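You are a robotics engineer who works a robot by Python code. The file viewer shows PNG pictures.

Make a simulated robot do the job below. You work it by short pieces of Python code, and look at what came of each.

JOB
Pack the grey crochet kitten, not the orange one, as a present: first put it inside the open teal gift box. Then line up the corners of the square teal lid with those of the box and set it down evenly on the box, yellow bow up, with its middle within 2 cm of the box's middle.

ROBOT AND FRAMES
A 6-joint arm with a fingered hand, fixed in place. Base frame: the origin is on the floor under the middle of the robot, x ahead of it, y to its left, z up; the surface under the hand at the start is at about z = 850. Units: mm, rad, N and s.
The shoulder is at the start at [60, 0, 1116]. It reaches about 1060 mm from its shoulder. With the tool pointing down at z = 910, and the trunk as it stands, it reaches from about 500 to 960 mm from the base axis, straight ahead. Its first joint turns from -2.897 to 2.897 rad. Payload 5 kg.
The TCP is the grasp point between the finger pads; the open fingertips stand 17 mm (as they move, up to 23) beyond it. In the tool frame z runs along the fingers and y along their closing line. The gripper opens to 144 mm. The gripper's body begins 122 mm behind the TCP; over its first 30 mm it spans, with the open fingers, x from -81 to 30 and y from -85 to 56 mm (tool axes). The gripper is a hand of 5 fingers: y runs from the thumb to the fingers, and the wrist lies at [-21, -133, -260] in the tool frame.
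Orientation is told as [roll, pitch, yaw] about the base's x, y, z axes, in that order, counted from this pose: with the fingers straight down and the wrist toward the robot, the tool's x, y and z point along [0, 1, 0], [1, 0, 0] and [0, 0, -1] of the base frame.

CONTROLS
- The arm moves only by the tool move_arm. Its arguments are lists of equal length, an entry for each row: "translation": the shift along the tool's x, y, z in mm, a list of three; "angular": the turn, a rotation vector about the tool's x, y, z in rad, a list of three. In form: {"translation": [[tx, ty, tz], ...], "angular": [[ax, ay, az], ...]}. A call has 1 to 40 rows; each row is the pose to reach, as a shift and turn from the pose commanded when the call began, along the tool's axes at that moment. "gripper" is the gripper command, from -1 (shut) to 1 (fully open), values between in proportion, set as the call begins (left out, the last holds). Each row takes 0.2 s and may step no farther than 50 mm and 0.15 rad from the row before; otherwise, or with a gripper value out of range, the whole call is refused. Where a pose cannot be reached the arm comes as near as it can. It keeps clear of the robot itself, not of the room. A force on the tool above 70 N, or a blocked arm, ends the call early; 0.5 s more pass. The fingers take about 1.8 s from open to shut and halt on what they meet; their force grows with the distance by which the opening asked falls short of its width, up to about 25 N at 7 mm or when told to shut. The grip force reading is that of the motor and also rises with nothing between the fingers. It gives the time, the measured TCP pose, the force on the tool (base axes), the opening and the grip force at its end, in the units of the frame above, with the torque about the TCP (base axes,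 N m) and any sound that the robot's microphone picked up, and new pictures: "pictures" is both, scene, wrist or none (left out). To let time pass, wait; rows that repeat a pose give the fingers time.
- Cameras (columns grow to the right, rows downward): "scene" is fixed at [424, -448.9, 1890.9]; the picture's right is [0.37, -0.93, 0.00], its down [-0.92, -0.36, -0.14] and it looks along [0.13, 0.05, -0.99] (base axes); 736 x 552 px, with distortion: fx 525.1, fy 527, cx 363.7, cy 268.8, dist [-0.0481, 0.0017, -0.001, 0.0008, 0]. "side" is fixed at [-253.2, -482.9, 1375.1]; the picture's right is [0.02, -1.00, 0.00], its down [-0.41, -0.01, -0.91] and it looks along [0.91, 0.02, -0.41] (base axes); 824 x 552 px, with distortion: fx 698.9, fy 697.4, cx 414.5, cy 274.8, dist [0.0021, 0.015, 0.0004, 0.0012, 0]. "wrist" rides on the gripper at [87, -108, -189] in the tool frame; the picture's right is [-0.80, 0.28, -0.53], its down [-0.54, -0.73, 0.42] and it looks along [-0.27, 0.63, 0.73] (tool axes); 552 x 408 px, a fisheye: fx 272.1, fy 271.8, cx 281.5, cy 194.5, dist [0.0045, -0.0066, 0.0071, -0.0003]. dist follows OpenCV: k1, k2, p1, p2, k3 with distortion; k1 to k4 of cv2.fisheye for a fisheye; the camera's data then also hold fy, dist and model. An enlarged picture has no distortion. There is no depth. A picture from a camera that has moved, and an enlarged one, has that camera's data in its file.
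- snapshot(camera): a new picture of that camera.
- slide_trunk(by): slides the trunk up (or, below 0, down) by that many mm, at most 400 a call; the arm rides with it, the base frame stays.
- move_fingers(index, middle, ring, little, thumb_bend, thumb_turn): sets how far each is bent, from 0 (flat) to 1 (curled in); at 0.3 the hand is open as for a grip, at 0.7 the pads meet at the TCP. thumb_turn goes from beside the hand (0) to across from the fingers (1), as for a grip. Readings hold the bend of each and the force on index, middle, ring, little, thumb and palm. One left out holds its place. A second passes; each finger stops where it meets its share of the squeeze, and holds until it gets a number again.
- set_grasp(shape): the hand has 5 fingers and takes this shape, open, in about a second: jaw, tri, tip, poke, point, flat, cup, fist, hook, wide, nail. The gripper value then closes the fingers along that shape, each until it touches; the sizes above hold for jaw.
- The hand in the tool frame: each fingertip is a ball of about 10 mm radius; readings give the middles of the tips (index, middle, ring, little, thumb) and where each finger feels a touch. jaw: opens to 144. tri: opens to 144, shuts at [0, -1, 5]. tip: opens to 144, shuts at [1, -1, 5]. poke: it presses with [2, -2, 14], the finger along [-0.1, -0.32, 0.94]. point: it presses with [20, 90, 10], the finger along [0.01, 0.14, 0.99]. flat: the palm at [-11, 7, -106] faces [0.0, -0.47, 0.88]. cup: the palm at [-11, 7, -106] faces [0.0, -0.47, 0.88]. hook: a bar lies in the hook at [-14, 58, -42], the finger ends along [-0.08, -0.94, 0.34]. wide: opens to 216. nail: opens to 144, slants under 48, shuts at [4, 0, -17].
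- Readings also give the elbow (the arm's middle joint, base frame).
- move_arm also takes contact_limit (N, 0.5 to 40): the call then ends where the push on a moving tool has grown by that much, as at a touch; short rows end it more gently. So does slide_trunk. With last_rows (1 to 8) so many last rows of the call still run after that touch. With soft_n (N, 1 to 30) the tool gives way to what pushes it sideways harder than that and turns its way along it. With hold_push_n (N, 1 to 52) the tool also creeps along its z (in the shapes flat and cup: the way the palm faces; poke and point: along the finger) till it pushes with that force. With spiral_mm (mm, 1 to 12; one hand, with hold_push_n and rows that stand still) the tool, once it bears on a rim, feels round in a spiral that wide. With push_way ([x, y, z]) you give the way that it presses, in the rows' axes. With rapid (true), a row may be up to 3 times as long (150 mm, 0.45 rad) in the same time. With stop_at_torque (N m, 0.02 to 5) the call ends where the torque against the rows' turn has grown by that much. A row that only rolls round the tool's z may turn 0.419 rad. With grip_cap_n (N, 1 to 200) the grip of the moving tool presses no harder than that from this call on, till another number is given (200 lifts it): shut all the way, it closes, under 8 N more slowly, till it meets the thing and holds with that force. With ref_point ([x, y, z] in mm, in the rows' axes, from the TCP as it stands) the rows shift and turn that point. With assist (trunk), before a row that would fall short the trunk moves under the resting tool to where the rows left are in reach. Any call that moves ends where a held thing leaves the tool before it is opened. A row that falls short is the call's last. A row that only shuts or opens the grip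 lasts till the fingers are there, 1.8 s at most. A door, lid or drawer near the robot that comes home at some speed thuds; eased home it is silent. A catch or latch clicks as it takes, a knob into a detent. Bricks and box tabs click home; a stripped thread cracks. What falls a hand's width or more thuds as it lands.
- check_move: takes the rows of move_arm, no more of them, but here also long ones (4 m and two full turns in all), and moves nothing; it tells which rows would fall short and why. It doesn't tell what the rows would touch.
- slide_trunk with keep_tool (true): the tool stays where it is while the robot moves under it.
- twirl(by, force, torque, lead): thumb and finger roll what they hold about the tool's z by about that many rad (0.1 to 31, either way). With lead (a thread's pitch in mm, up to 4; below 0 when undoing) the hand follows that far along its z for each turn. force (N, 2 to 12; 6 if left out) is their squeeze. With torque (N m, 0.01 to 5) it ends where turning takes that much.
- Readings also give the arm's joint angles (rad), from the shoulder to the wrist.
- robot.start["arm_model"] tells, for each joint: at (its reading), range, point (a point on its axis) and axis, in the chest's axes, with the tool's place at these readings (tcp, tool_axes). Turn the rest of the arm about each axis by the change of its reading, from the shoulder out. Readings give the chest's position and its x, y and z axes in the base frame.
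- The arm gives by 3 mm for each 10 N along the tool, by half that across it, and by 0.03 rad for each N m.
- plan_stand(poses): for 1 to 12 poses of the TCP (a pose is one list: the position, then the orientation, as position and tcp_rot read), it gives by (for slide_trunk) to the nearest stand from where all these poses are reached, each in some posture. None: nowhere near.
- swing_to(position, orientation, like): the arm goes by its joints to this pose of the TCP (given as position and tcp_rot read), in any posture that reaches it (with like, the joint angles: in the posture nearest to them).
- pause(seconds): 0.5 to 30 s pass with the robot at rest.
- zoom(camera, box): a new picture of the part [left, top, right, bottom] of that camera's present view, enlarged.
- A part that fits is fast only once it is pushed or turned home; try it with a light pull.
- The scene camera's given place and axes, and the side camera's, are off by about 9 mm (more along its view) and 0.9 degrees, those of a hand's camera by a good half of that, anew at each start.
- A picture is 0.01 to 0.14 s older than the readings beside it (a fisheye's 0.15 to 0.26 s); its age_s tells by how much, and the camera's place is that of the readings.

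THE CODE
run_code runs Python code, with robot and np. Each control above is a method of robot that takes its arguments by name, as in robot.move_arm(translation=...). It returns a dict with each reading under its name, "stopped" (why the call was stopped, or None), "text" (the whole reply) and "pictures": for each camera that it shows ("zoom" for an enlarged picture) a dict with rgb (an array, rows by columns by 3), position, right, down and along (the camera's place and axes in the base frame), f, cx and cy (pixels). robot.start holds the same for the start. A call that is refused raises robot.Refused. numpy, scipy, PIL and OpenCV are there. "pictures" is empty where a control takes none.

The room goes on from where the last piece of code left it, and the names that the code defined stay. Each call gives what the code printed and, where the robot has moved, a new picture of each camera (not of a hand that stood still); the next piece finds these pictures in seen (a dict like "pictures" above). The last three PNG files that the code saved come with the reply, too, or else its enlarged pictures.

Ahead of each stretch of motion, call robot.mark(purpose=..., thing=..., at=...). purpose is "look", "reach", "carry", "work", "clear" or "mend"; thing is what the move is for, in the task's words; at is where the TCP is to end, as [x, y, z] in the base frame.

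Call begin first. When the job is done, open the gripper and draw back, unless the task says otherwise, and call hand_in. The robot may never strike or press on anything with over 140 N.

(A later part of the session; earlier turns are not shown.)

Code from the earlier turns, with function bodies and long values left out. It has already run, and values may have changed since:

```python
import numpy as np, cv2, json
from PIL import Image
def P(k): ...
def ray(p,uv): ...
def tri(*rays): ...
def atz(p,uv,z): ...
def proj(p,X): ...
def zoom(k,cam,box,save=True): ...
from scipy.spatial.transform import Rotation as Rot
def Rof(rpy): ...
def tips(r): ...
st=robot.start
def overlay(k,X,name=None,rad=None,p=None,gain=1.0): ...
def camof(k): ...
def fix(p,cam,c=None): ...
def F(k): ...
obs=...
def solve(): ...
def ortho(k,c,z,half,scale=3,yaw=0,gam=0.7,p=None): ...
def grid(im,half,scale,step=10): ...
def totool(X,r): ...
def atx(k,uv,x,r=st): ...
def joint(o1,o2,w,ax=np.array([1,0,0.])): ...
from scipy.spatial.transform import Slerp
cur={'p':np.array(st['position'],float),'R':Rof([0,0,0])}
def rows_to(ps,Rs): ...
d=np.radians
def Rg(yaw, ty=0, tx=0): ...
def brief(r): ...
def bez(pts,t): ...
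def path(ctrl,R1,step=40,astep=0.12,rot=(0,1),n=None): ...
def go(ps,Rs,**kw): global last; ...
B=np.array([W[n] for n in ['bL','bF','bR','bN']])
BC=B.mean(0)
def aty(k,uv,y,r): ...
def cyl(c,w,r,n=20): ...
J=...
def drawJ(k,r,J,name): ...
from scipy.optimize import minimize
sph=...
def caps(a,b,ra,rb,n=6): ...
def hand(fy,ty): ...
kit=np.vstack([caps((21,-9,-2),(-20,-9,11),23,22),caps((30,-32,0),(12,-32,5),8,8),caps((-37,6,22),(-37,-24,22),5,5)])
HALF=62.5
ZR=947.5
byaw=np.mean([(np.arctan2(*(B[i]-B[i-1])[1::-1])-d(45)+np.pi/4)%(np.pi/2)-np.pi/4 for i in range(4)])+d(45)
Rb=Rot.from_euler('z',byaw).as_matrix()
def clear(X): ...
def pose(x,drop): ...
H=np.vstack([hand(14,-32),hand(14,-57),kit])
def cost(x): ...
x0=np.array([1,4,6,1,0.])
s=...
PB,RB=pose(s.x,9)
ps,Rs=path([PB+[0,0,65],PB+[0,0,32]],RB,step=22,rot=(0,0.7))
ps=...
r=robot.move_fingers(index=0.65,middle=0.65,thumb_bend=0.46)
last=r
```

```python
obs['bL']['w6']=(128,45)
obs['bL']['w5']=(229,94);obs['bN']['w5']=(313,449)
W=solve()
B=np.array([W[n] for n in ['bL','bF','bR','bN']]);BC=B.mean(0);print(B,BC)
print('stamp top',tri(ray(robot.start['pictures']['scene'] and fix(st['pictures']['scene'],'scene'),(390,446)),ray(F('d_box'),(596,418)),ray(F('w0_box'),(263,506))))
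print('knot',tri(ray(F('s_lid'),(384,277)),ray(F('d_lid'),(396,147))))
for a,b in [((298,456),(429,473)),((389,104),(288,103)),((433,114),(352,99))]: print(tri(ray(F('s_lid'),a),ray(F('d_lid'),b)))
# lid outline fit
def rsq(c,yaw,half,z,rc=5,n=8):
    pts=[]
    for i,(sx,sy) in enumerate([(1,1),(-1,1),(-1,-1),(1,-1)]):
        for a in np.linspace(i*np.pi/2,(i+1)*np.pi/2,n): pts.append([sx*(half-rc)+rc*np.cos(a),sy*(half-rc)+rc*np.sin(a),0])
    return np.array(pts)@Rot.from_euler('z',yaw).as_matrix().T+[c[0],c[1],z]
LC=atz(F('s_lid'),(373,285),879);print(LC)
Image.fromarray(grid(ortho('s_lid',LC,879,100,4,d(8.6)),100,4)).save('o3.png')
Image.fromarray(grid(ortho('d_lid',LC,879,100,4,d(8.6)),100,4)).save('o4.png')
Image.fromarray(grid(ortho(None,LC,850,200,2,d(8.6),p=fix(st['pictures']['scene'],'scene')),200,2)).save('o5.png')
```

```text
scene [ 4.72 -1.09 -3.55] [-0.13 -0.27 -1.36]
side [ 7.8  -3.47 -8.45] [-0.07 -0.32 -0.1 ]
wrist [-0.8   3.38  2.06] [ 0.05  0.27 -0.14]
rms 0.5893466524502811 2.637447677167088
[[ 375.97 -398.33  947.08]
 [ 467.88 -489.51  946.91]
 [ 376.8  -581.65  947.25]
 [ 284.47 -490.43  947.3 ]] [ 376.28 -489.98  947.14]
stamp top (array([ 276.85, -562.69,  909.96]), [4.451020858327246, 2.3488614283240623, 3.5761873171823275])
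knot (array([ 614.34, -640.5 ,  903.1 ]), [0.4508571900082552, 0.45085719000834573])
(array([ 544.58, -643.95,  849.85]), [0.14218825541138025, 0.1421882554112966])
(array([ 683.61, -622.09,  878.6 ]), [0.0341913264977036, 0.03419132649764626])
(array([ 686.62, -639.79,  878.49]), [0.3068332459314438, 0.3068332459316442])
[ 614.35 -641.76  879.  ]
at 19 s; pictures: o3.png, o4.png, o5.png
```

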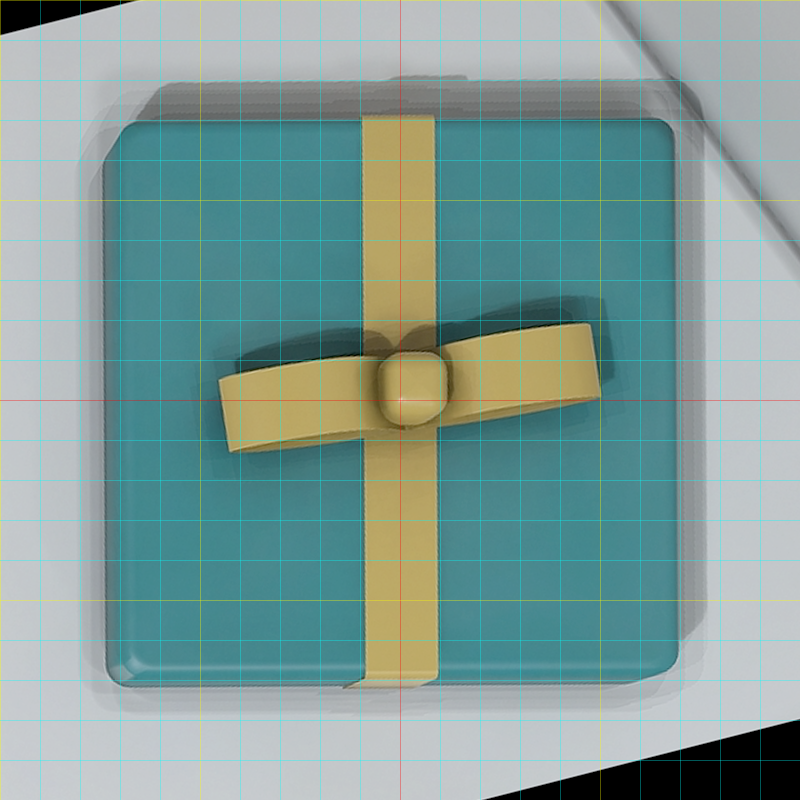

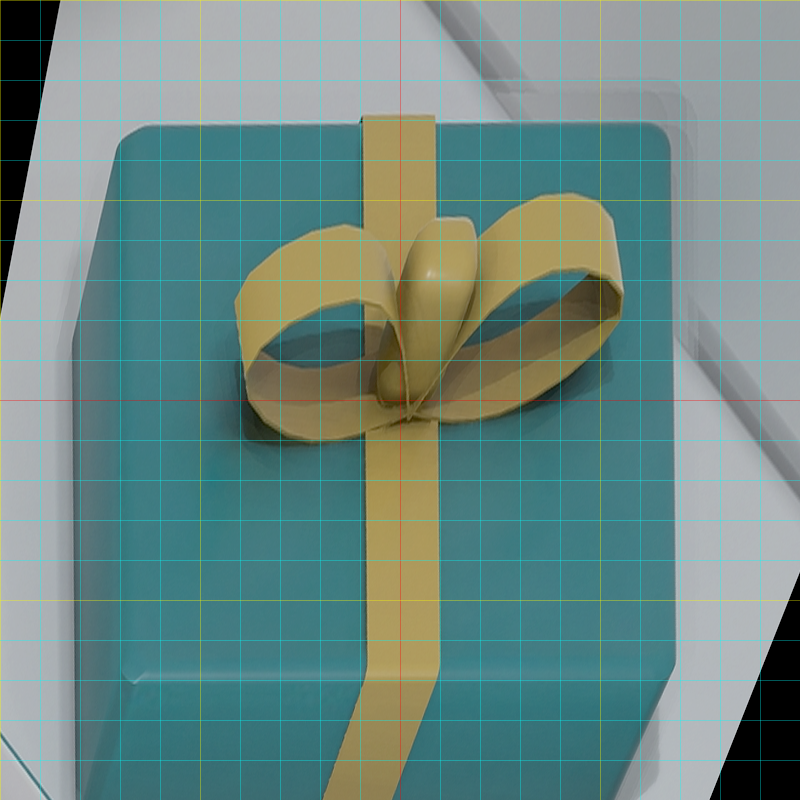

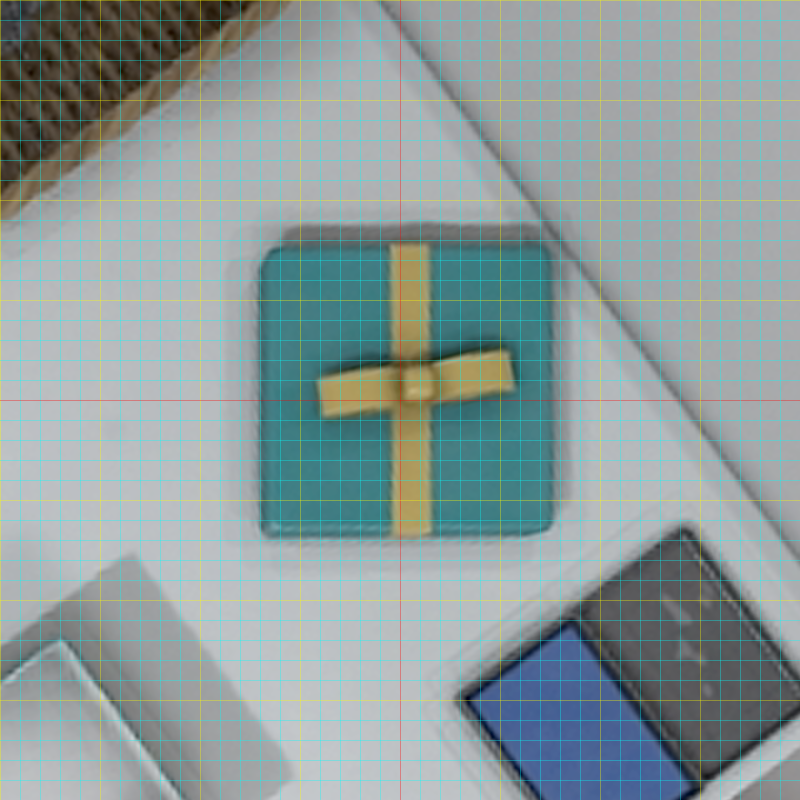

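```python
LY=d(9.05);lx=np.array([np.cos(LY),np.sin(LY),0]);ly=np.array([-np.sin(LY),np.cos(LY),0])
LC=np.array([615.2,-641.7,879.0])
RL=Rof([0,0,LY-np.pi/2])
PL=LC-25*lx+35*ly;PL[2]=975
cur['p']=np.array(last['position'],float);cur['R']=Rof(last['tcp_rot'])
p0=cur['p'].copy()
def lead_in(p1,n=None):
    pass
# straight rise, then a curve that starts upward
def chain(segs,R1,rot,step=42,astep=0.125):
    C=[cur['p']]
    for c in segs:
        pts=[C[-1]]+[np.array(a,float) for a in c]
        C+= [bez(pts,t) for t in np.linspace(0,1,200)[1:]]
    C=np.array(C);s=np.r_[0,np.cumsum(np.linalg.norm(np.diff(C,axis=0),axis=1))];L=s[-1]
    sl=Slerp([0,1],Rot.from_matrix([cur['R'],R1]))
    for N in range(2,41):
        x=np.arange(1,N+1)/N;e=0.25*x+0.75*(0.5-0.5*np.cos(np.pi*x))
        ps=np.array([[np.interp(a*L,s,C[:,j]) for j in range(3)] for a in e])
        x0=np.interp(rot[0]/L,np.r_[0,e],np.r_[0,x]);x1=np.interp(1-rot[1]/L,np.r_[0,e],np.r_[0,x])
        w=np.clip((x-x0)/(x1-x0),0,1);w=0.65*w+0.35*(0.5-0.5*np.cos(np.pi*w))
        Rs=sl(w).as_matrix();RR=[cur['R']]+list(Rs)
        dp=np.linalg.norm(np.diff(np.vstack([cur['p'],ps]),axis=0),axis=1).max();da=max(Rot.from_matrix(a.T@b).magnitude() for a,b in zip(RR[:-1],RR[1:]))
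        if dp<=step and da<=astep: break
    return list(ps),list(Rs)
ps,Rs=chain([[p0+[0,0,55]],[p0+[0,0,140],PL+[-70,50,50],PL]],RL,(62,0),astep=0.145)
Ho=hand(20,-56)
print(len(ps));print([(round(p[2]),round(clear(Ho@R.T+p),1)) for p,R in zip(ps,Rs)])
chk=robot.check_move(**rows_to(ps,Rs));print(chk['text'][:200])
if chk['text'].startswith('every row'):
    GL=LC.copy();GL[2]=873
    robot.mark(purpose='reach',thing='square teal lid',at=GL.tolist())
    r=go(ps,Rs);brief(r);r7=r
```

```text
17
[(902, np.float64(3.0)), (913, np.float64(4.2)), (929, np.float64(5.6)), (948, np.float64(10.1)), (969, np.float64(18.1)), (990, np.float64(33.9)), (1004, np.float64(40.0)), (1011, np.float64(47.1)), (1013, np.float64(49.4)), (1012, np.float64(48.2)), (1008, np.float64(44.5)), (1003, np.float64(39.0)), (997, np.float64(32.6)), (990, np.float64(25.9)), (984, np.float64(19.6)), (978, np.float64(14.4)), (975, np.float64(10.9))]
every row is in reach
fingertips at the last pose, as now bent (base frame): [[599.0, -631.0, 968.0], [574.0, -633.0, 969.0], [550.0, -611.0, 1067.0], [533.0, -612.0, 1074.0], [572.0, -557.0, 970.0]]
cmd [ 585.01 -611.07  975.  ] err [ 2.59 -0.03 -0.1 ] rot err [ 0.12 -0.52  0.29]
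stopped : None
time : 23.8
position : [587.6, -611.1, 974.9]
tcp_rot : [-0.009, 0.002, -1.418]
force : [-0.7, -0.2, 0.7]
wrist_torque : [0.03, -0.02, 0.0]
opening : 60.8
grasp_force : 0.1
bend : [0.65, 0.65, 1.0, 1.0, 0.48, 1.0]
finger forces : [0.0, 0.0, 0.1, 0.1, 0.1, 0.0]
fingertips : [[8.1, 19.2, 5.4], [-14.7, 18.8, 5.0], [-36.0, -5.7, -93.4], [-51.8, -8.2, -99.6], [-4.5, -54.9, 3.8]]
joint angles : [0.782, 0.81, 0.0, 1.087, -0.78, 0.908, 0.695]
elbow : [259.7, -201.1, 1332.7]
chest position : [1.6, -1.5, 1115.1]
joints allow a turn about the tool's z of : [0.698, -1.396]
at 24 s; pictures: scene, wrist, side
```

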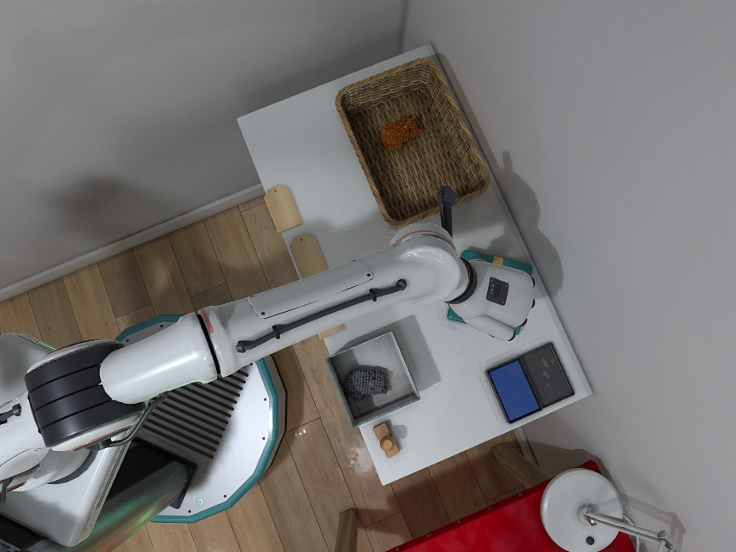

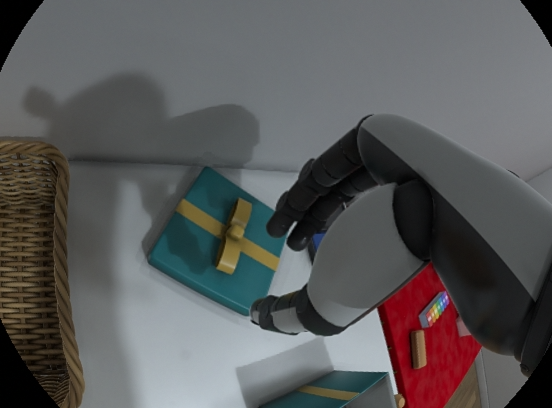

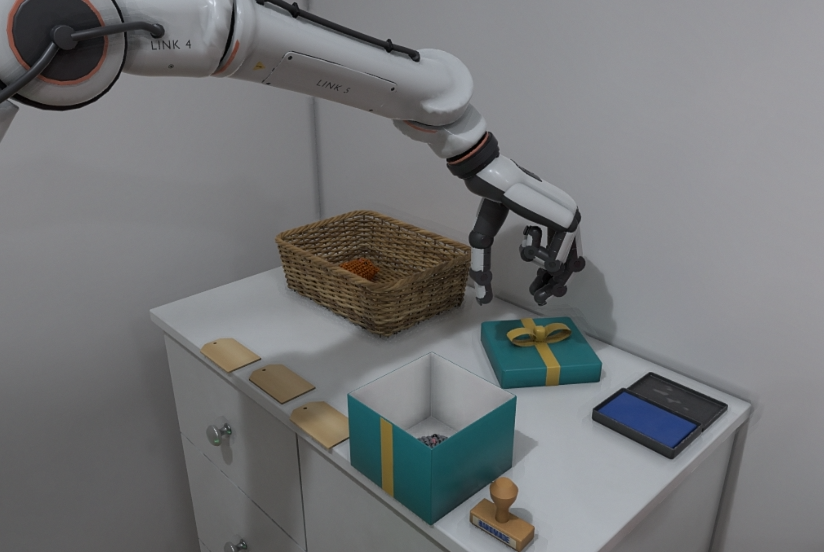

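```python
def drawlid(k,c,yaw,name=None,Rt=None,gam=0.6,extra=None,half=69.5,h=29):
    p=F(k);im=(255*(p['rgb']/255.)**gam).astype(np.uint8).copy()
    Rm=Rot.from_euler('z',yaw).as_matrix() if Rt is None else Rt
    for z,col in ((-2,(255,0,0)),(-h+1,(255,0,255))):
        X=rsq([0,0],0,half,z)@Rm.T+c
        cv2.polylines(im,[(proj(p,X)*8).round().astype(np.int32)],True,col,1,cv2.LINE_AA,3)
    if extra is not None: cv2.polylines(im,[(proj(p,extra)*8).round().astype(np.int32)],True,(0,255,0),1,cv2.LINE_AA,3)
    Image.fromarray(im).save((name or k)+'.png')
zoom('w7','wrist',[135,150,315,330],save=False)
zoom('d7','side',[455,215,625,400],save=False)
zoom('s7','scene',[315,315,435,435],save=False)
drawlid('w7',LC,LY);
T7=tips(r7);overlay('d7',T7,name='d7',rad=10,p=F('d7'),gain=1.5)
overlay('s7',B,name='s7',p=F('s7'),gain=1.3)
robot.mark(purpose='reach',thing='square teal lid',at=GL.tolist())
r=robot.set_grasp(shape='wide');brief(r);r8=r;last=r
```

```text
stopped : None
time : 24.7
position : [587.8, -610.9, 974.7]
tcp_rot : [-0.007, 0.002, -1.418]
force : [0.0, 0.5, 0.4]
wrist_torque : [-0.04, 0.02, 0.03]
opening : 214.3
grasp_force : 0.1
bend : [0.14, 0.16, 0.17, 0.16, 0.0, 1.0]
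finger forces : [0.0, 0.0, 0.0, 0.0, 0.0, 0.0]
fingertips : [[8.4, 116.4, -24.1], [-15.7, 116.0, -21.8], [-40.8, 109.8, -23.2], [-66.0, 96.3, -38.8], [-2.0, -119.2, -22.6]]
joint angles : [0.78, 0.808, 0.0, 1.093, -0.78, 0.904, 0.698]
elbow : [259.5, -199.3, 1332.7]
chest position : [1.6, -1.5, 1115.1]
at 25 s; pictures: scene, wrist, side, w7.png, d7.png, s7.png
```

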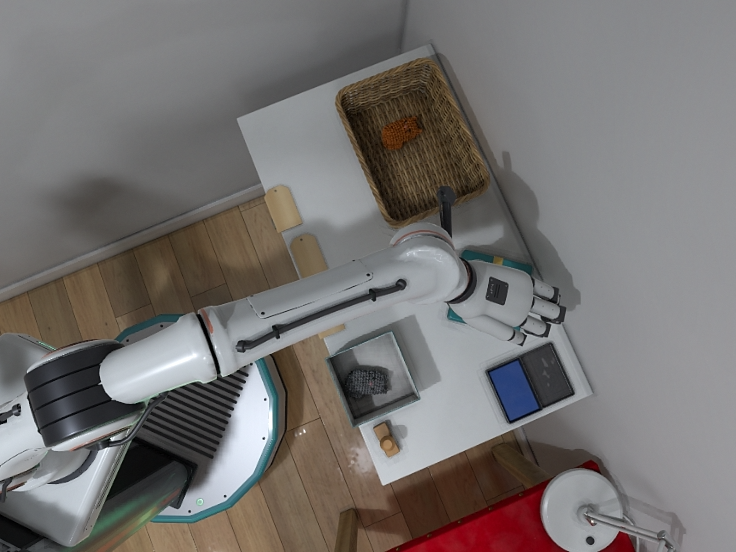

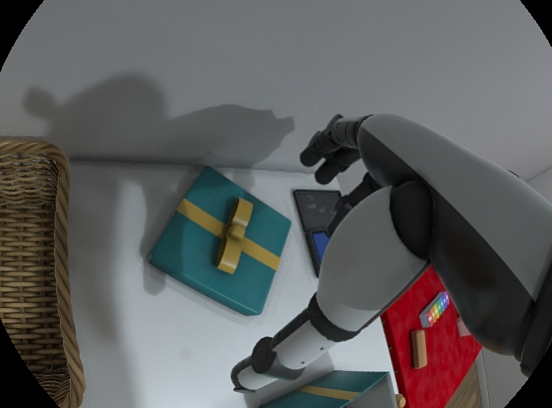

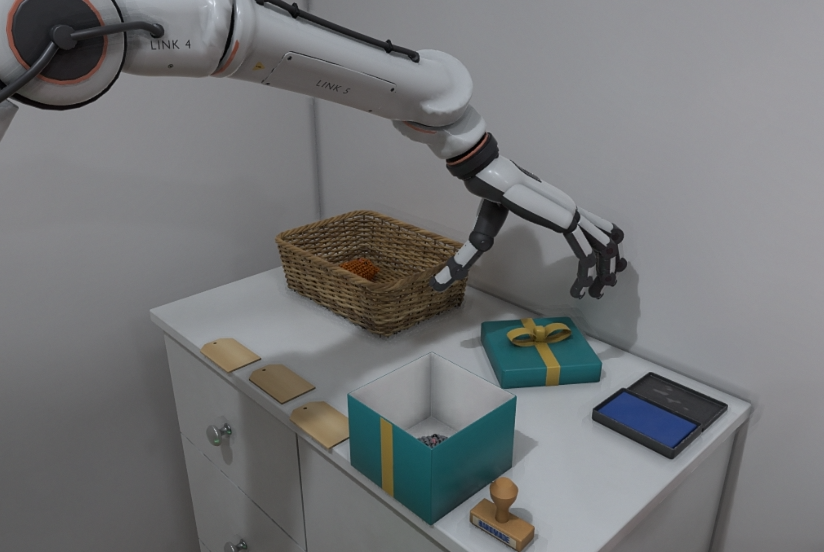

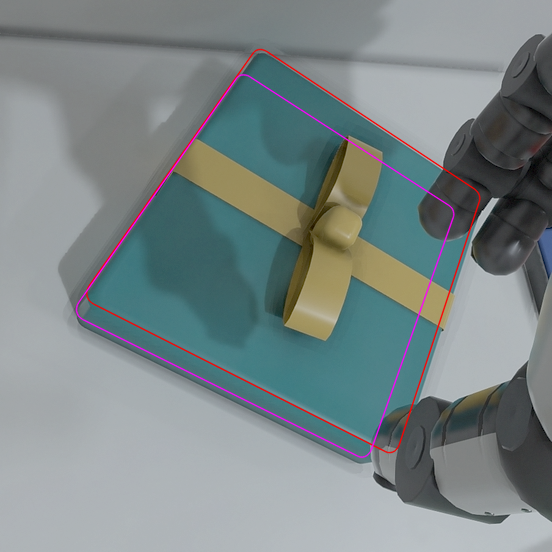

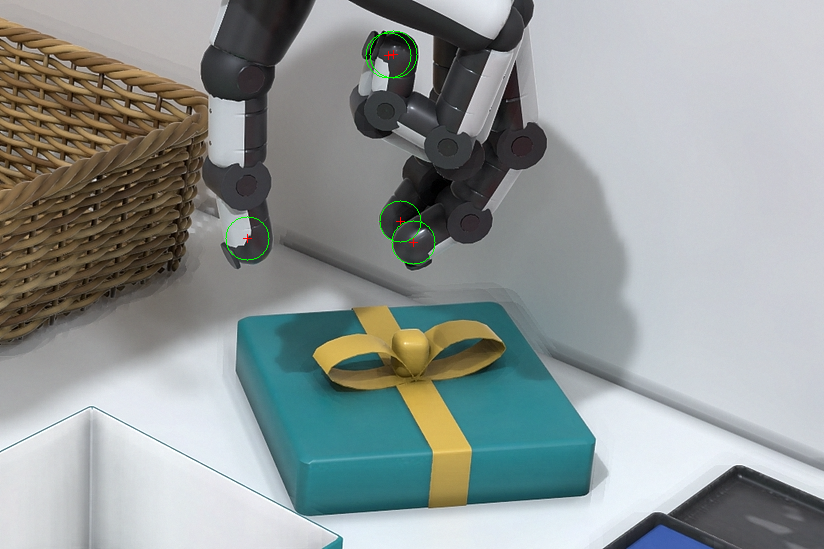

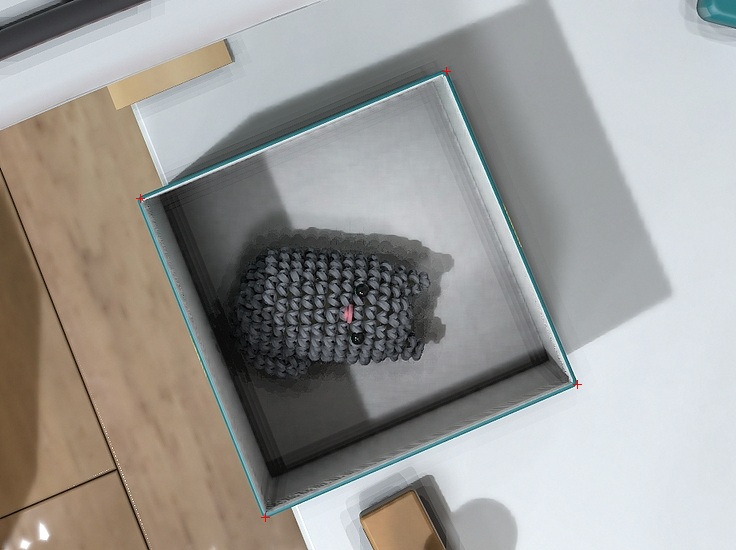

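```python
cur['p']=np.array(last['position'],float);cur['R']=Rof(last['tcp_rot'])
GL=LC+5*lx+0.5*ly;GL[2]=872
ps,Rs=path([np.r_[GL[:2]*0.6+cur['p'][:2]*0.4,955],GL+[0,0,70],GL+[0,0,45],GL],RL,step=19)
print(len(ps),[(round((p-LC)@lx),round((p-LC)@ly),round(p[2])) for p in ps])
chk=robot.check_move(**rows_to(ps,Rs));print(chk['text'][:60])
if chk['text'].startswith('every row'):
    robot.mark(purpose='reach',thing='square teal lid',at=GL.tolist())
    r=go(ps,Rs,gripper=0.54);brief(r);r9=r
    zoom('d9','side',[445,235,645,405],save=False)
    zoom('w9','wrist',[135,110,385,380],save=False)
    drawlid('w9',LC,LY);overlay('d9',tips(r9),name='d9',rad=10,p=F('d9'),gain=1.5)
    print([(round((t-LC)@lx,1),round((t-LC)@ly,1),round(t[2],1)) for t in tips(r9)])
```

```text
9 [(-19, 31, 971), (-14, 24, 964), (-7, 15, 954), (0, 7, 940), (3, 3, 922), (5, 1, 904), (5, 1, 889), (5, 1, 878), (5, 1, 872)]
every row is in reach
fingertips at the last pose, as now be
cmd [ 620.06 -640.42  872.  ] err [-3.56 -0.58 -0.8 ] rot err [0.17 0.06 0.24]
stopped : None
time : 26.9
position : [616.5, -641.0, 871.2]
tcp_rot : [0.001, 0.003, -1.417]
force : [0.0, 0.9, 0.4]
wrist_torque : [0.0, -0.01, 0.0]
opening : 165.6
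grasp_force : 0.0
bend : [0.26, 0.26, 0.25, 0.2, 0.05, 0.97]
finger forces : [0.0, 0.0, 0.0, 0.0, 0.1, 0.0]
fingertips : [[8.5, 93.0, -1.9], [-15.1, 92.3, -1.2], [-38.4, 94.2, -6.0], [-60.9, 91.2, -34.0], [0.2, -94.5, -4.2]]
joint angles : [0.782, 1.077, 0.0, 0.874, -0.787, 0.848, 0.754]
elbow : [296.1, -231.9, 1251.3]
chest position : [1.8, -1.7, 1115.1]
joints allow a turn about the tool's z of : [0.349, -1.222]
[(np.float64(9.5), np.float64(-92.6), np.float64(872.8)), (np.float64(-14.1), np.float64(-91.8), np.float64(872.1)), (np.float64(-37.4), np.float64(-93.6), np.float64(876.9)), (np.float64(-59.9), np.float64(-90.6), np.float64(904.9)), (np.float64(2.0), np.float64(95.0), np.float64(875.7))]
at 27 s; pictures: scene, wrist, side, w9.png, d9.png
```

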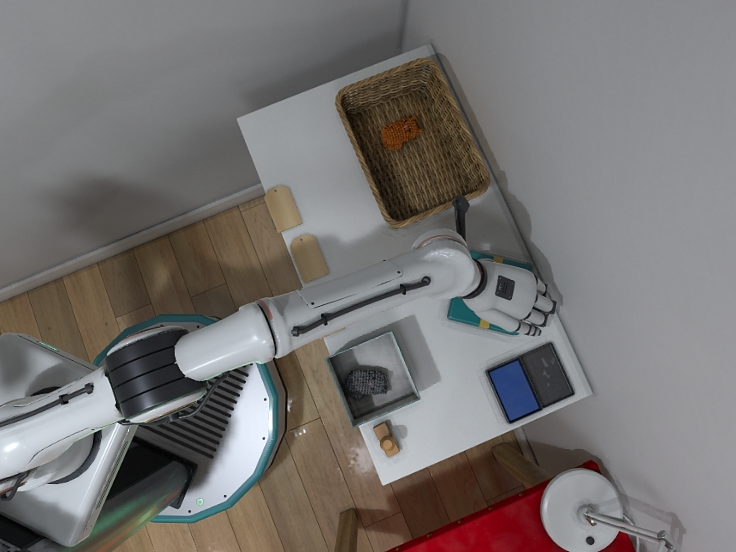

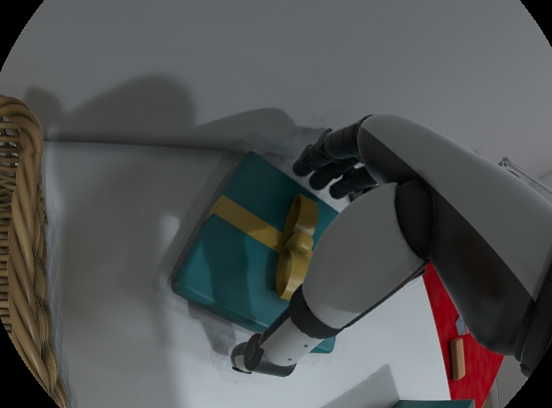

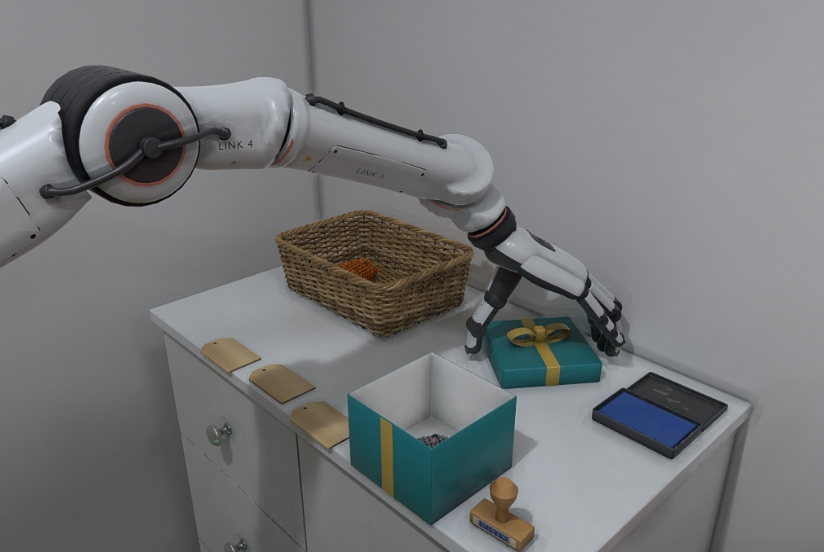

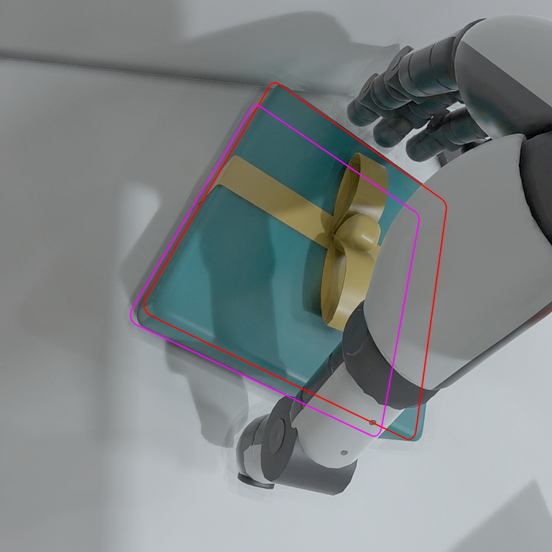

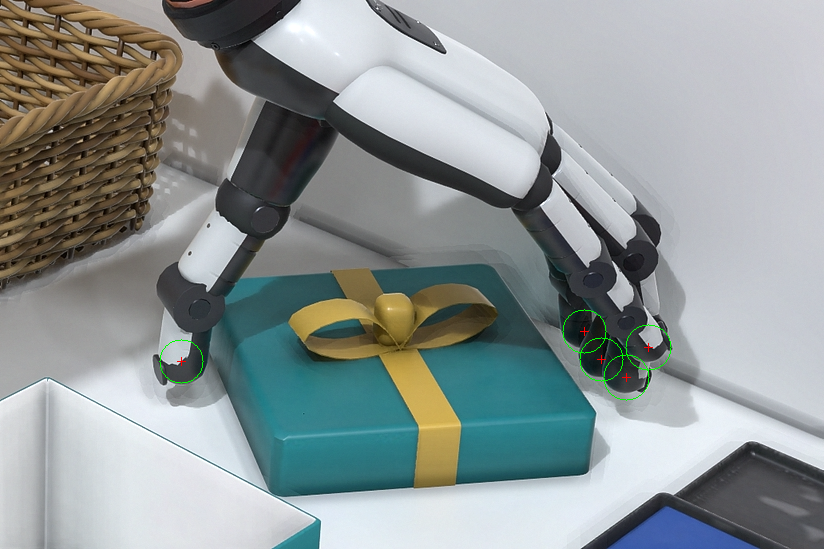

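```python
r=go([cur['p']],[cur['R']],gripper=0.2,grip_cap_n=12);print(r['text']);r10=r
zoom('d10','side',[445,235,645,405],save=False)
zoom('w10','wrist',[135,110,385,380],save=False)
drawlid('w10',LC,LY);drawlid('d10',LC,LY)
```

```text
cmd [ 620.06 -640.42  872.  ] err [-3.36 -0.08  0.5 ] rot err [ 0.23  0.17 -0.22]
time: 28.3
position: [616.7, -640.5, 872.5]
tcp_rot: [0.003, 0.004, -1.409]
force: [0.4, 0.7, 2.6]
mean force: [-0.01, 0.53, 1.31]
wrist_torque: [0.09, -0.06, 0.0]
opening: 138.6
grasp_force: 12.0
shape: wide
bend: [0.3, 0.32, 0.32, 0.35, 0.32, 0.97]
finger forces: [7.3, 3.5, 2.4, 0.1, 13.6, 0.1]
fingertips: [[8.5, 83.1, 4.0], [-15.1, 79.1, 6.4], [-39.2, 78.7, -0.2], [-61.0, 75.0, -23.7], [0.7, -80.5, 4.4]]
touch: [[9.4, 71.0, -7.3], [-14.2, 71.0, 6.2], [-38.5, 70.6, -0.3], -, [1.0, -68.3, -7.6]]
joint angles: [0.785, 1.07, 0.0, 0.883, -0.775, 0.834, 0.744]
elbow: [291.3, -233.5, 1250.4]
joints allow a turn about the tool's z of: [0.349, -1.222]
trunk travel left (down, up): [-525.0, 65.0]
chest position: [1.6, -1.5, 1115.1]
chest axes: [[1.0, 0.0, -0.0011], [0.0, 1.0, 0.0012], [0.0011, -0.0012, 1.0]]
at 28 s; pictures: scene, wrist, side, w10.png, d10.png
```

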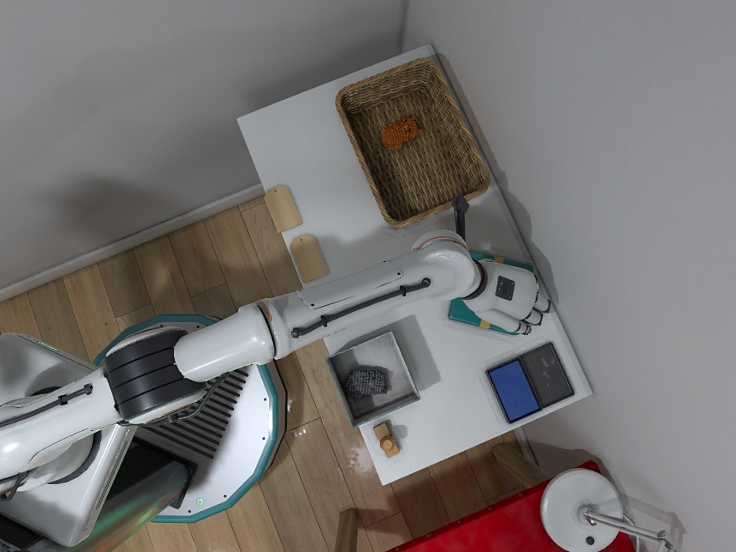

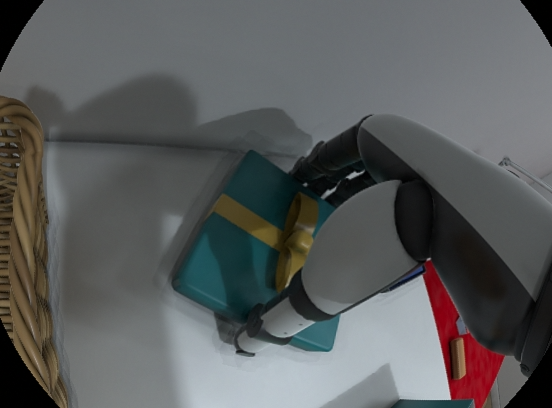

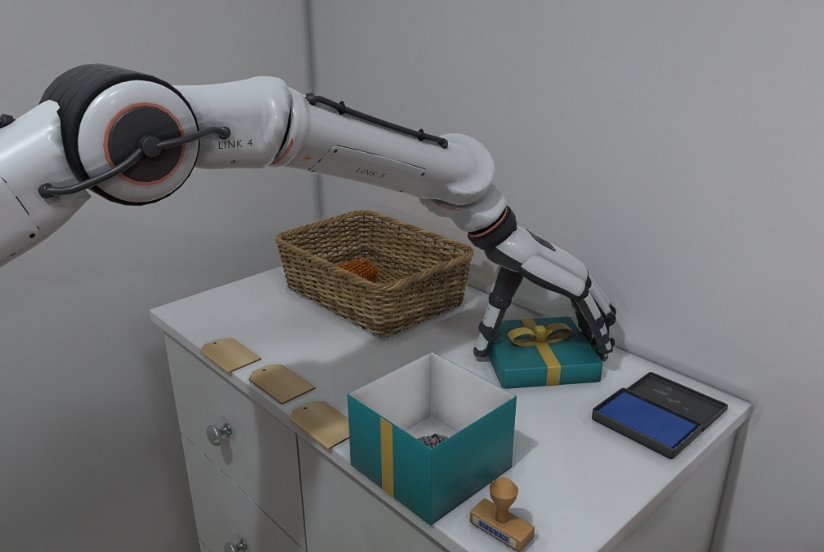

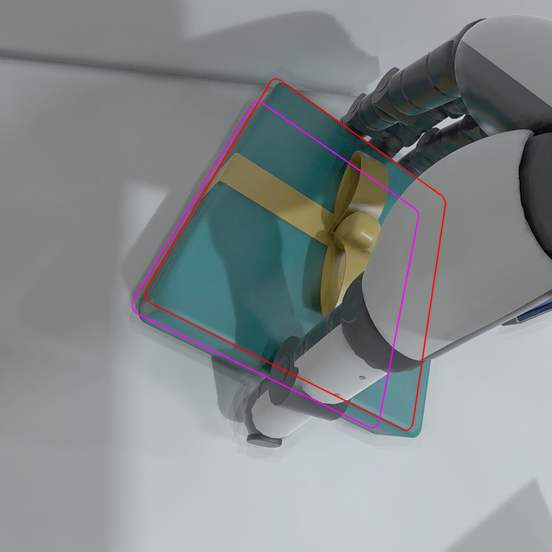

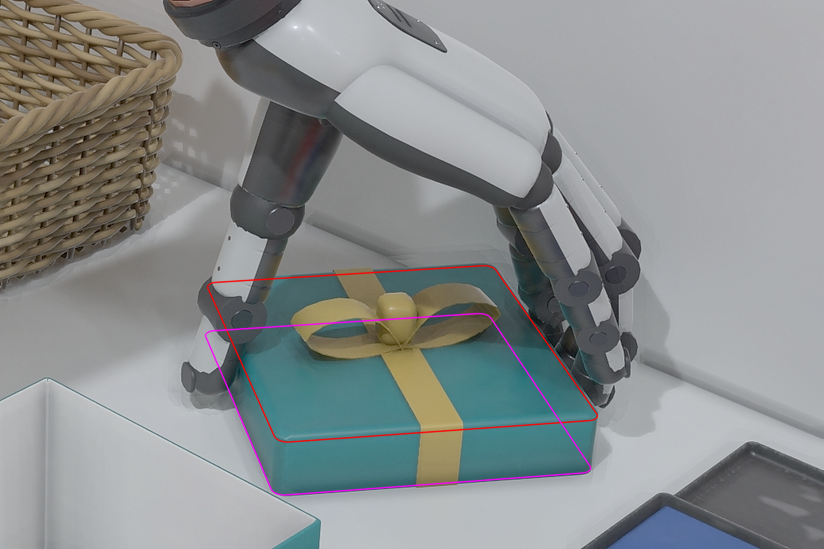

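```python
byaw=np.mean([(np.arctan2(*(B[i]-B[i-1])[1::-1])-d(45)+np.pi/4)%(np.pi/2)-np.pi/4 for i in range(4)])+d(45);print(np.degrees(byaw))
cur['p']=np.array(last['position'],float);cur['R']=Rof(last['tcp_rot'])
lid_t=np.array([-1.7,1.3,-7.0])   # lid's top middle in the tool frame
RO=Rof([0,0,byaw-np.pi])
OV=np.array([BC[0],BC[1],BC[2]+15+29])-RO@lid_t
p0=cur['p'].copy()
ps,Rs=chain([[p0+[0,0,20]],[p0+[0,0,150],p0+[-50,32,165],OV+[25,-15,60],OV]],RO,(35,25),step=34,astep=0.11)
print(len(ps),[(round(np.linalg.norm((p-BC)[:2])),round(p[2]-22)) for p in ps],OV)
chk=robot.check_move(**rows_to(ps,Rs));print(chk['text'][:200])
if chk['text'].startswith('every row'):
    robot.mark(purpose='carry',thing='square teal lid',at=(OV-[0,0,41]).tolist())
    r=go(ps,Rs);print(r['text']);r11=r
    zoom('d11','side',[310,270,560,530],save=True)
    zoom('w11','wrist',[110,110,385,400],save=True)
    zoom('s11','scene',[300,305,450,455],save=True)
```

```text
45.27456988156149
17 [(284, 859), (284, 872), (283, 890), (280, 913), (274, 938), (259, 963), (235, 983), (204, 996), (172, 1002), (139, 1005), (107, 1004), (78, 1001), (53, 995), (32, 987), (16, 978), (7, 969), (2, 962)] [ 378.4  -490.25  984.14]
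every row is in reach
fingertips at the last pose, as now bent (base frame): [[328.0, -555.0, 979.0], [313.0, -534.0, 976.0], [297.0, -518.0, 982.0], [284.0, -499.0, 1006.0], [437.0, -433.0, 978.0]]
cmd [ 608.1 -633.   967.3] err [0. 0. 0.] rot err [0. 0. 0.]
time: 30.1
position: [608.1, -633.0, 967.3]
tcp_rot: [0.01, -0.007, -1.582]
force: [-0.3, 0.0, 0.8]
wrist_torque: [0.01, 0.03, 0.01]
opening: 134.1
grasp_force: 11.8
shape: wide
bend: [0.33, 0.35, 0.34, 0.35, 0.32, 0.98]
finger forces: [0.0, 0.0, 0.0, 0.0, 0.0, 0.0]
fingertips: [[7.7, 75.1, 5.9], [-16.2, 72.9, 6.0], [-39.6, 75.2, 0.7], [-59.9, 72.8, -23.1], [-0.2, -70.1, 6.4]]
joint angles: [0.759, 0.958, 0.0, 0.853, -0.874, 1.087, 0.791]
elbow: [283.9, -215.5, 1286.0]
joints allow a turn about the tool's z of: [0.349, -1.396]
trunk travel left (down, up): [-525.0, 65.0]
chest position: [2.2, -1.7, 1115.1]
chest axes: [[1.0, 0.0, -0.0017], [0.0, 1.0, 0.0017], [0.0017, -0.0017, 1.0]]
stopped in row 7: the held thing left the tool; the commanded pose is now the measured one
at 30 s; pictures: scene, wrist, side, d11.png, w11.png, s11.png
```

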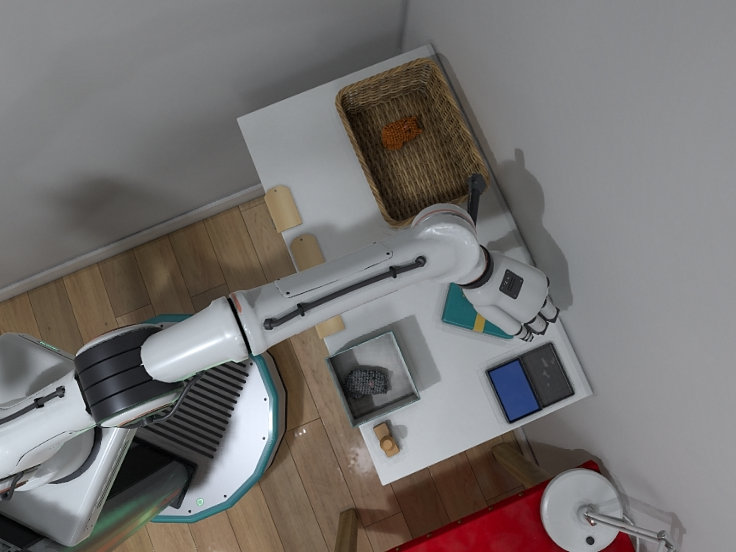

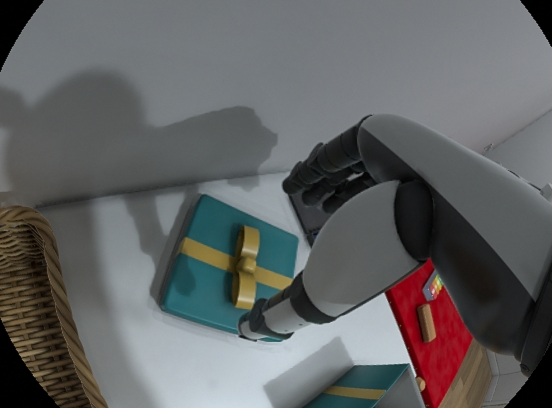

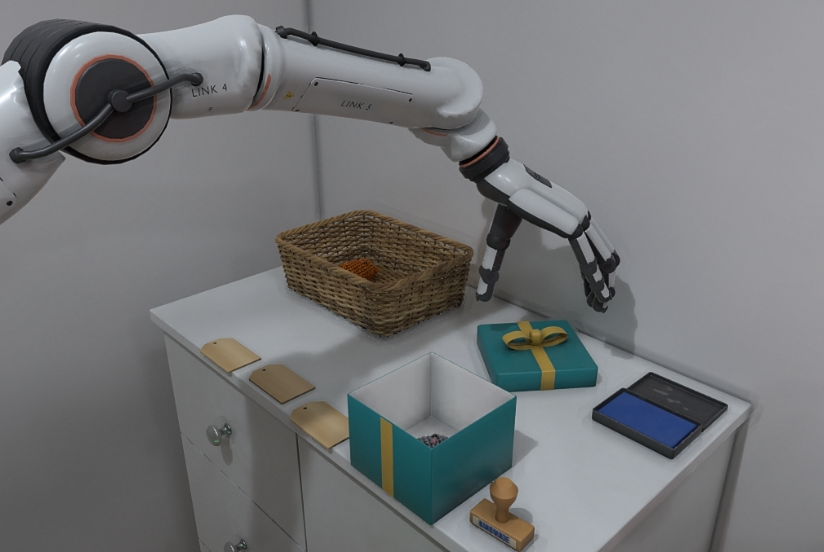

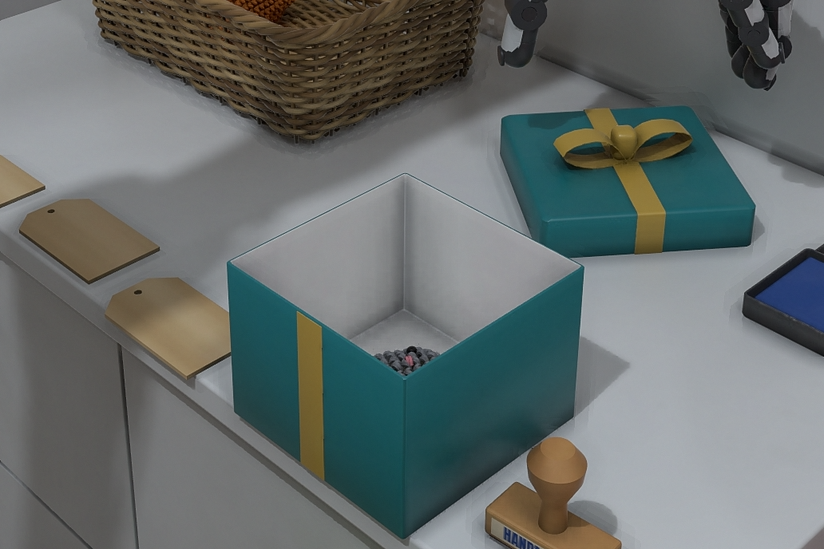

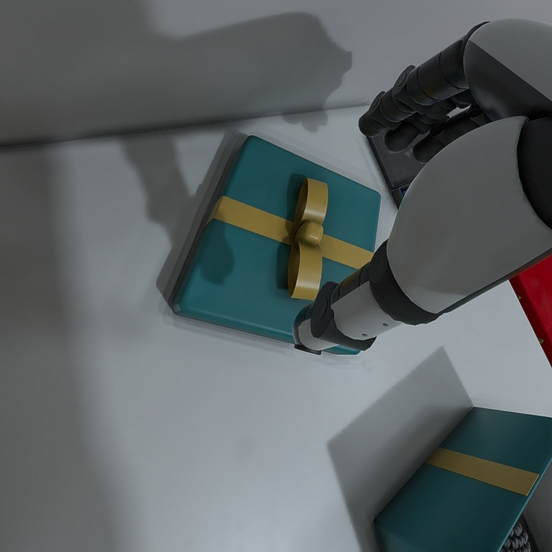

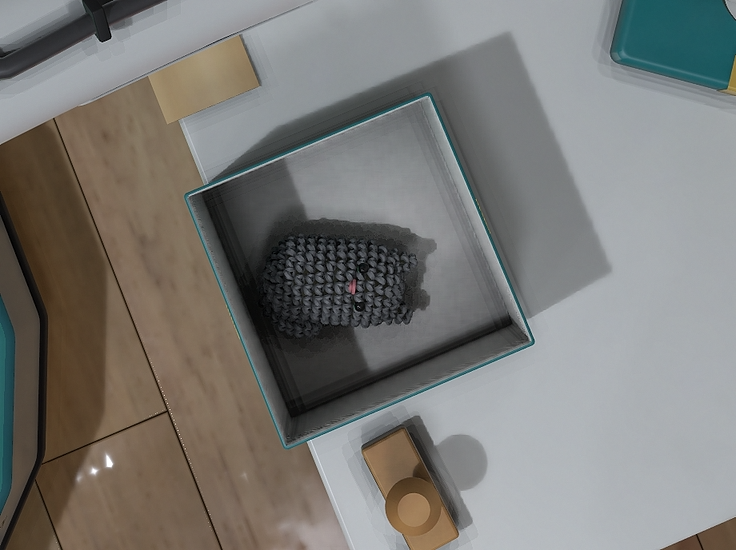

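```python
zoom('d12','side',[470,305,610,399],save=True)
zoom('w12','wrist',[212,220,290,315],save=False)
zoom('d12k','side',[500,315,572,363],save=True)
Image.fromarray((255*(P('w12')['rgb']/255.)**0.6).astype(np.uint8)).save('w12.png')
```

```text
at 30 s; pictures: d12.png, d12k.png, w12.png
```

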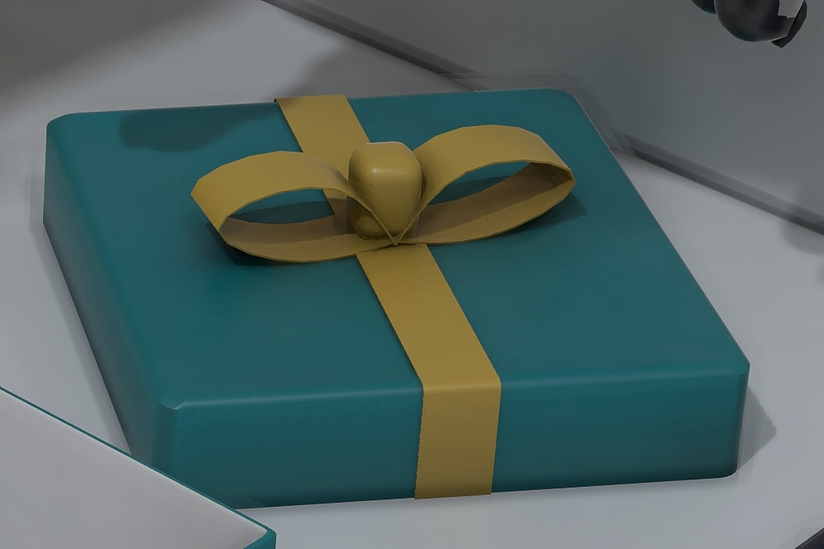

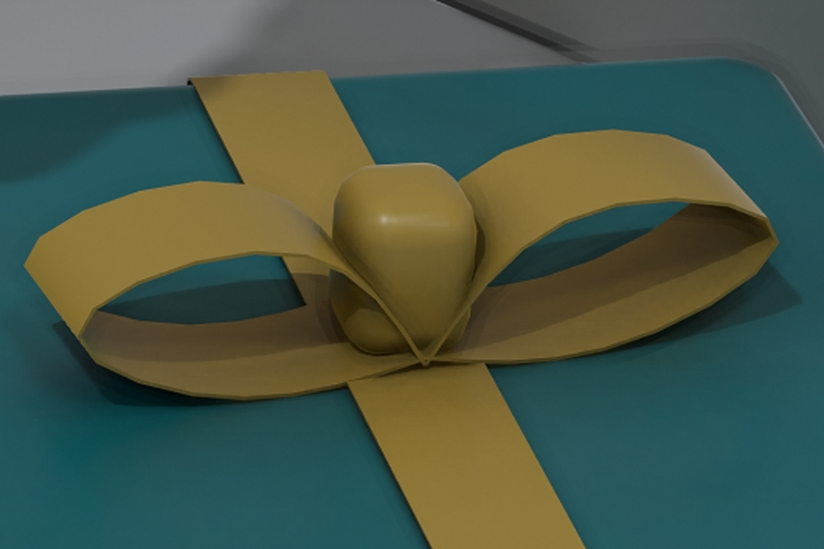

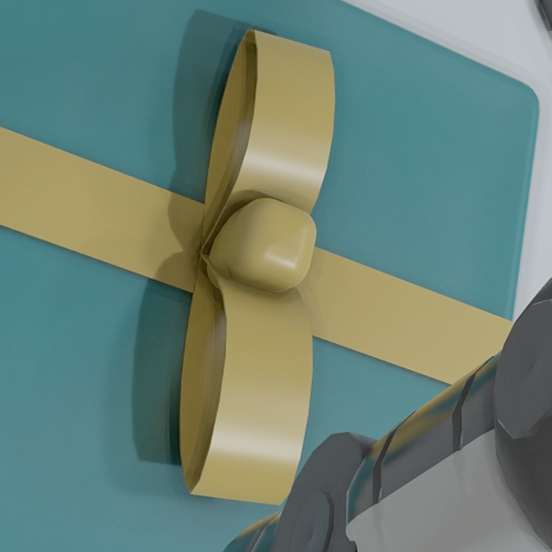

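```python
lm={'fL':((288,103),(276,99),878.6),'fR':((352,99),(345,95),878.6),'nL':((429,473),(415,498),850),'nR':((500,468),(491,493),850),
    'V':((406,236),(395,244),880),'aF':((215,193),(191,193),891),'aN':((243,227),(222,233),891),'bN':((572,177),(575,181),891)}
A0=np.array([atz(F('d_lid'),a,z) for a,b,z in lm.values()]);A1=np.array([atz(F('d12'),b,z) for a,b,z in lm.values()])
Rl0=Rot.from_euler('z',LY).as_matrix();LM=dict(zip(lm,(A0-LC)@Rl0))
for k in LM: print(k,LM[k])
def fit2(A,Bb):
    a=A[:,:2]-A[:,:2].mean(0);b=Bb[:,:2]-Bb[:,:2].mean(0)
    th=np.arctan2((a[:,0]*b[:,1]-a[:,1]*b[:,0]).sum(),(a*b).sum());Rr=Rot.from_euler('z',th).as_matrix()
    t=Bb.mean(0)-Rr@A.mean(0);return th,Rr,t,np.abs(A@Rr.T+t-Bb).max()
th,Rr,t,e=fit2(A0,A1);LC2=Rr@LC+t;LY2=LY+th;print(LC2,np.degrees(LY2),e)
print('knot top',tri(ray(F('d12k'),(398,184)),ray(F('w12'),(283,244))))
Image.fromarray(grid(ortho('s_lid',LC,898,30,12,LY),30,12)).save('o3.png')
Image.fromarray(grid(ortho('w12',LC2,901,30,12,LY2),30,12)).save('o4.png')
drawlid('w11',LC2,LY2,name='o5')
cur['p']=np.array(last['position'],float);cur['R']=Rof(last['tcp_rot'])
for yaw in (8,12,16):
  for ty in (6,9,12):
    R=Rg(yaw,ty,0);g=np.r_[LC2[:2],897];wr=g+R@np.array([-21,-133,-260.])
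    print(yaw,ty,round(np.linalg.norm(wr-[60,0,1116])),end=' | ')
```

```text
fL [70.64  8.64 -0.4 ]
fR [70.65 -9.61 -0.4 ]
nL [-70.31   9.11 -29.  ]
nR [-70.42  -8.98 -29.  ]
V [-6.77 -1.75  1.  ]
aF [ 2.7  47.16 12.  ]
aN [-15.3  44.4  12. ]
bN [ -1.01 -47.21  12.  ]
[ 604.92 -634.64  879.  ] 8.061869765172835 1.02377217447588
knot top (array([ 604.07, -633.5 ,  902.  ]), [0.4951608657659048, 0.4951608657658899])
8 6 768 | 8 9 756 | 8 12 744 | 12 6 777 | 12 9 764 | 12 12 751 | 16 6 785 | 16 9 772 | 16 12 759 |
at 30 s; pictures: o3.png, o4.png, o5.png
```

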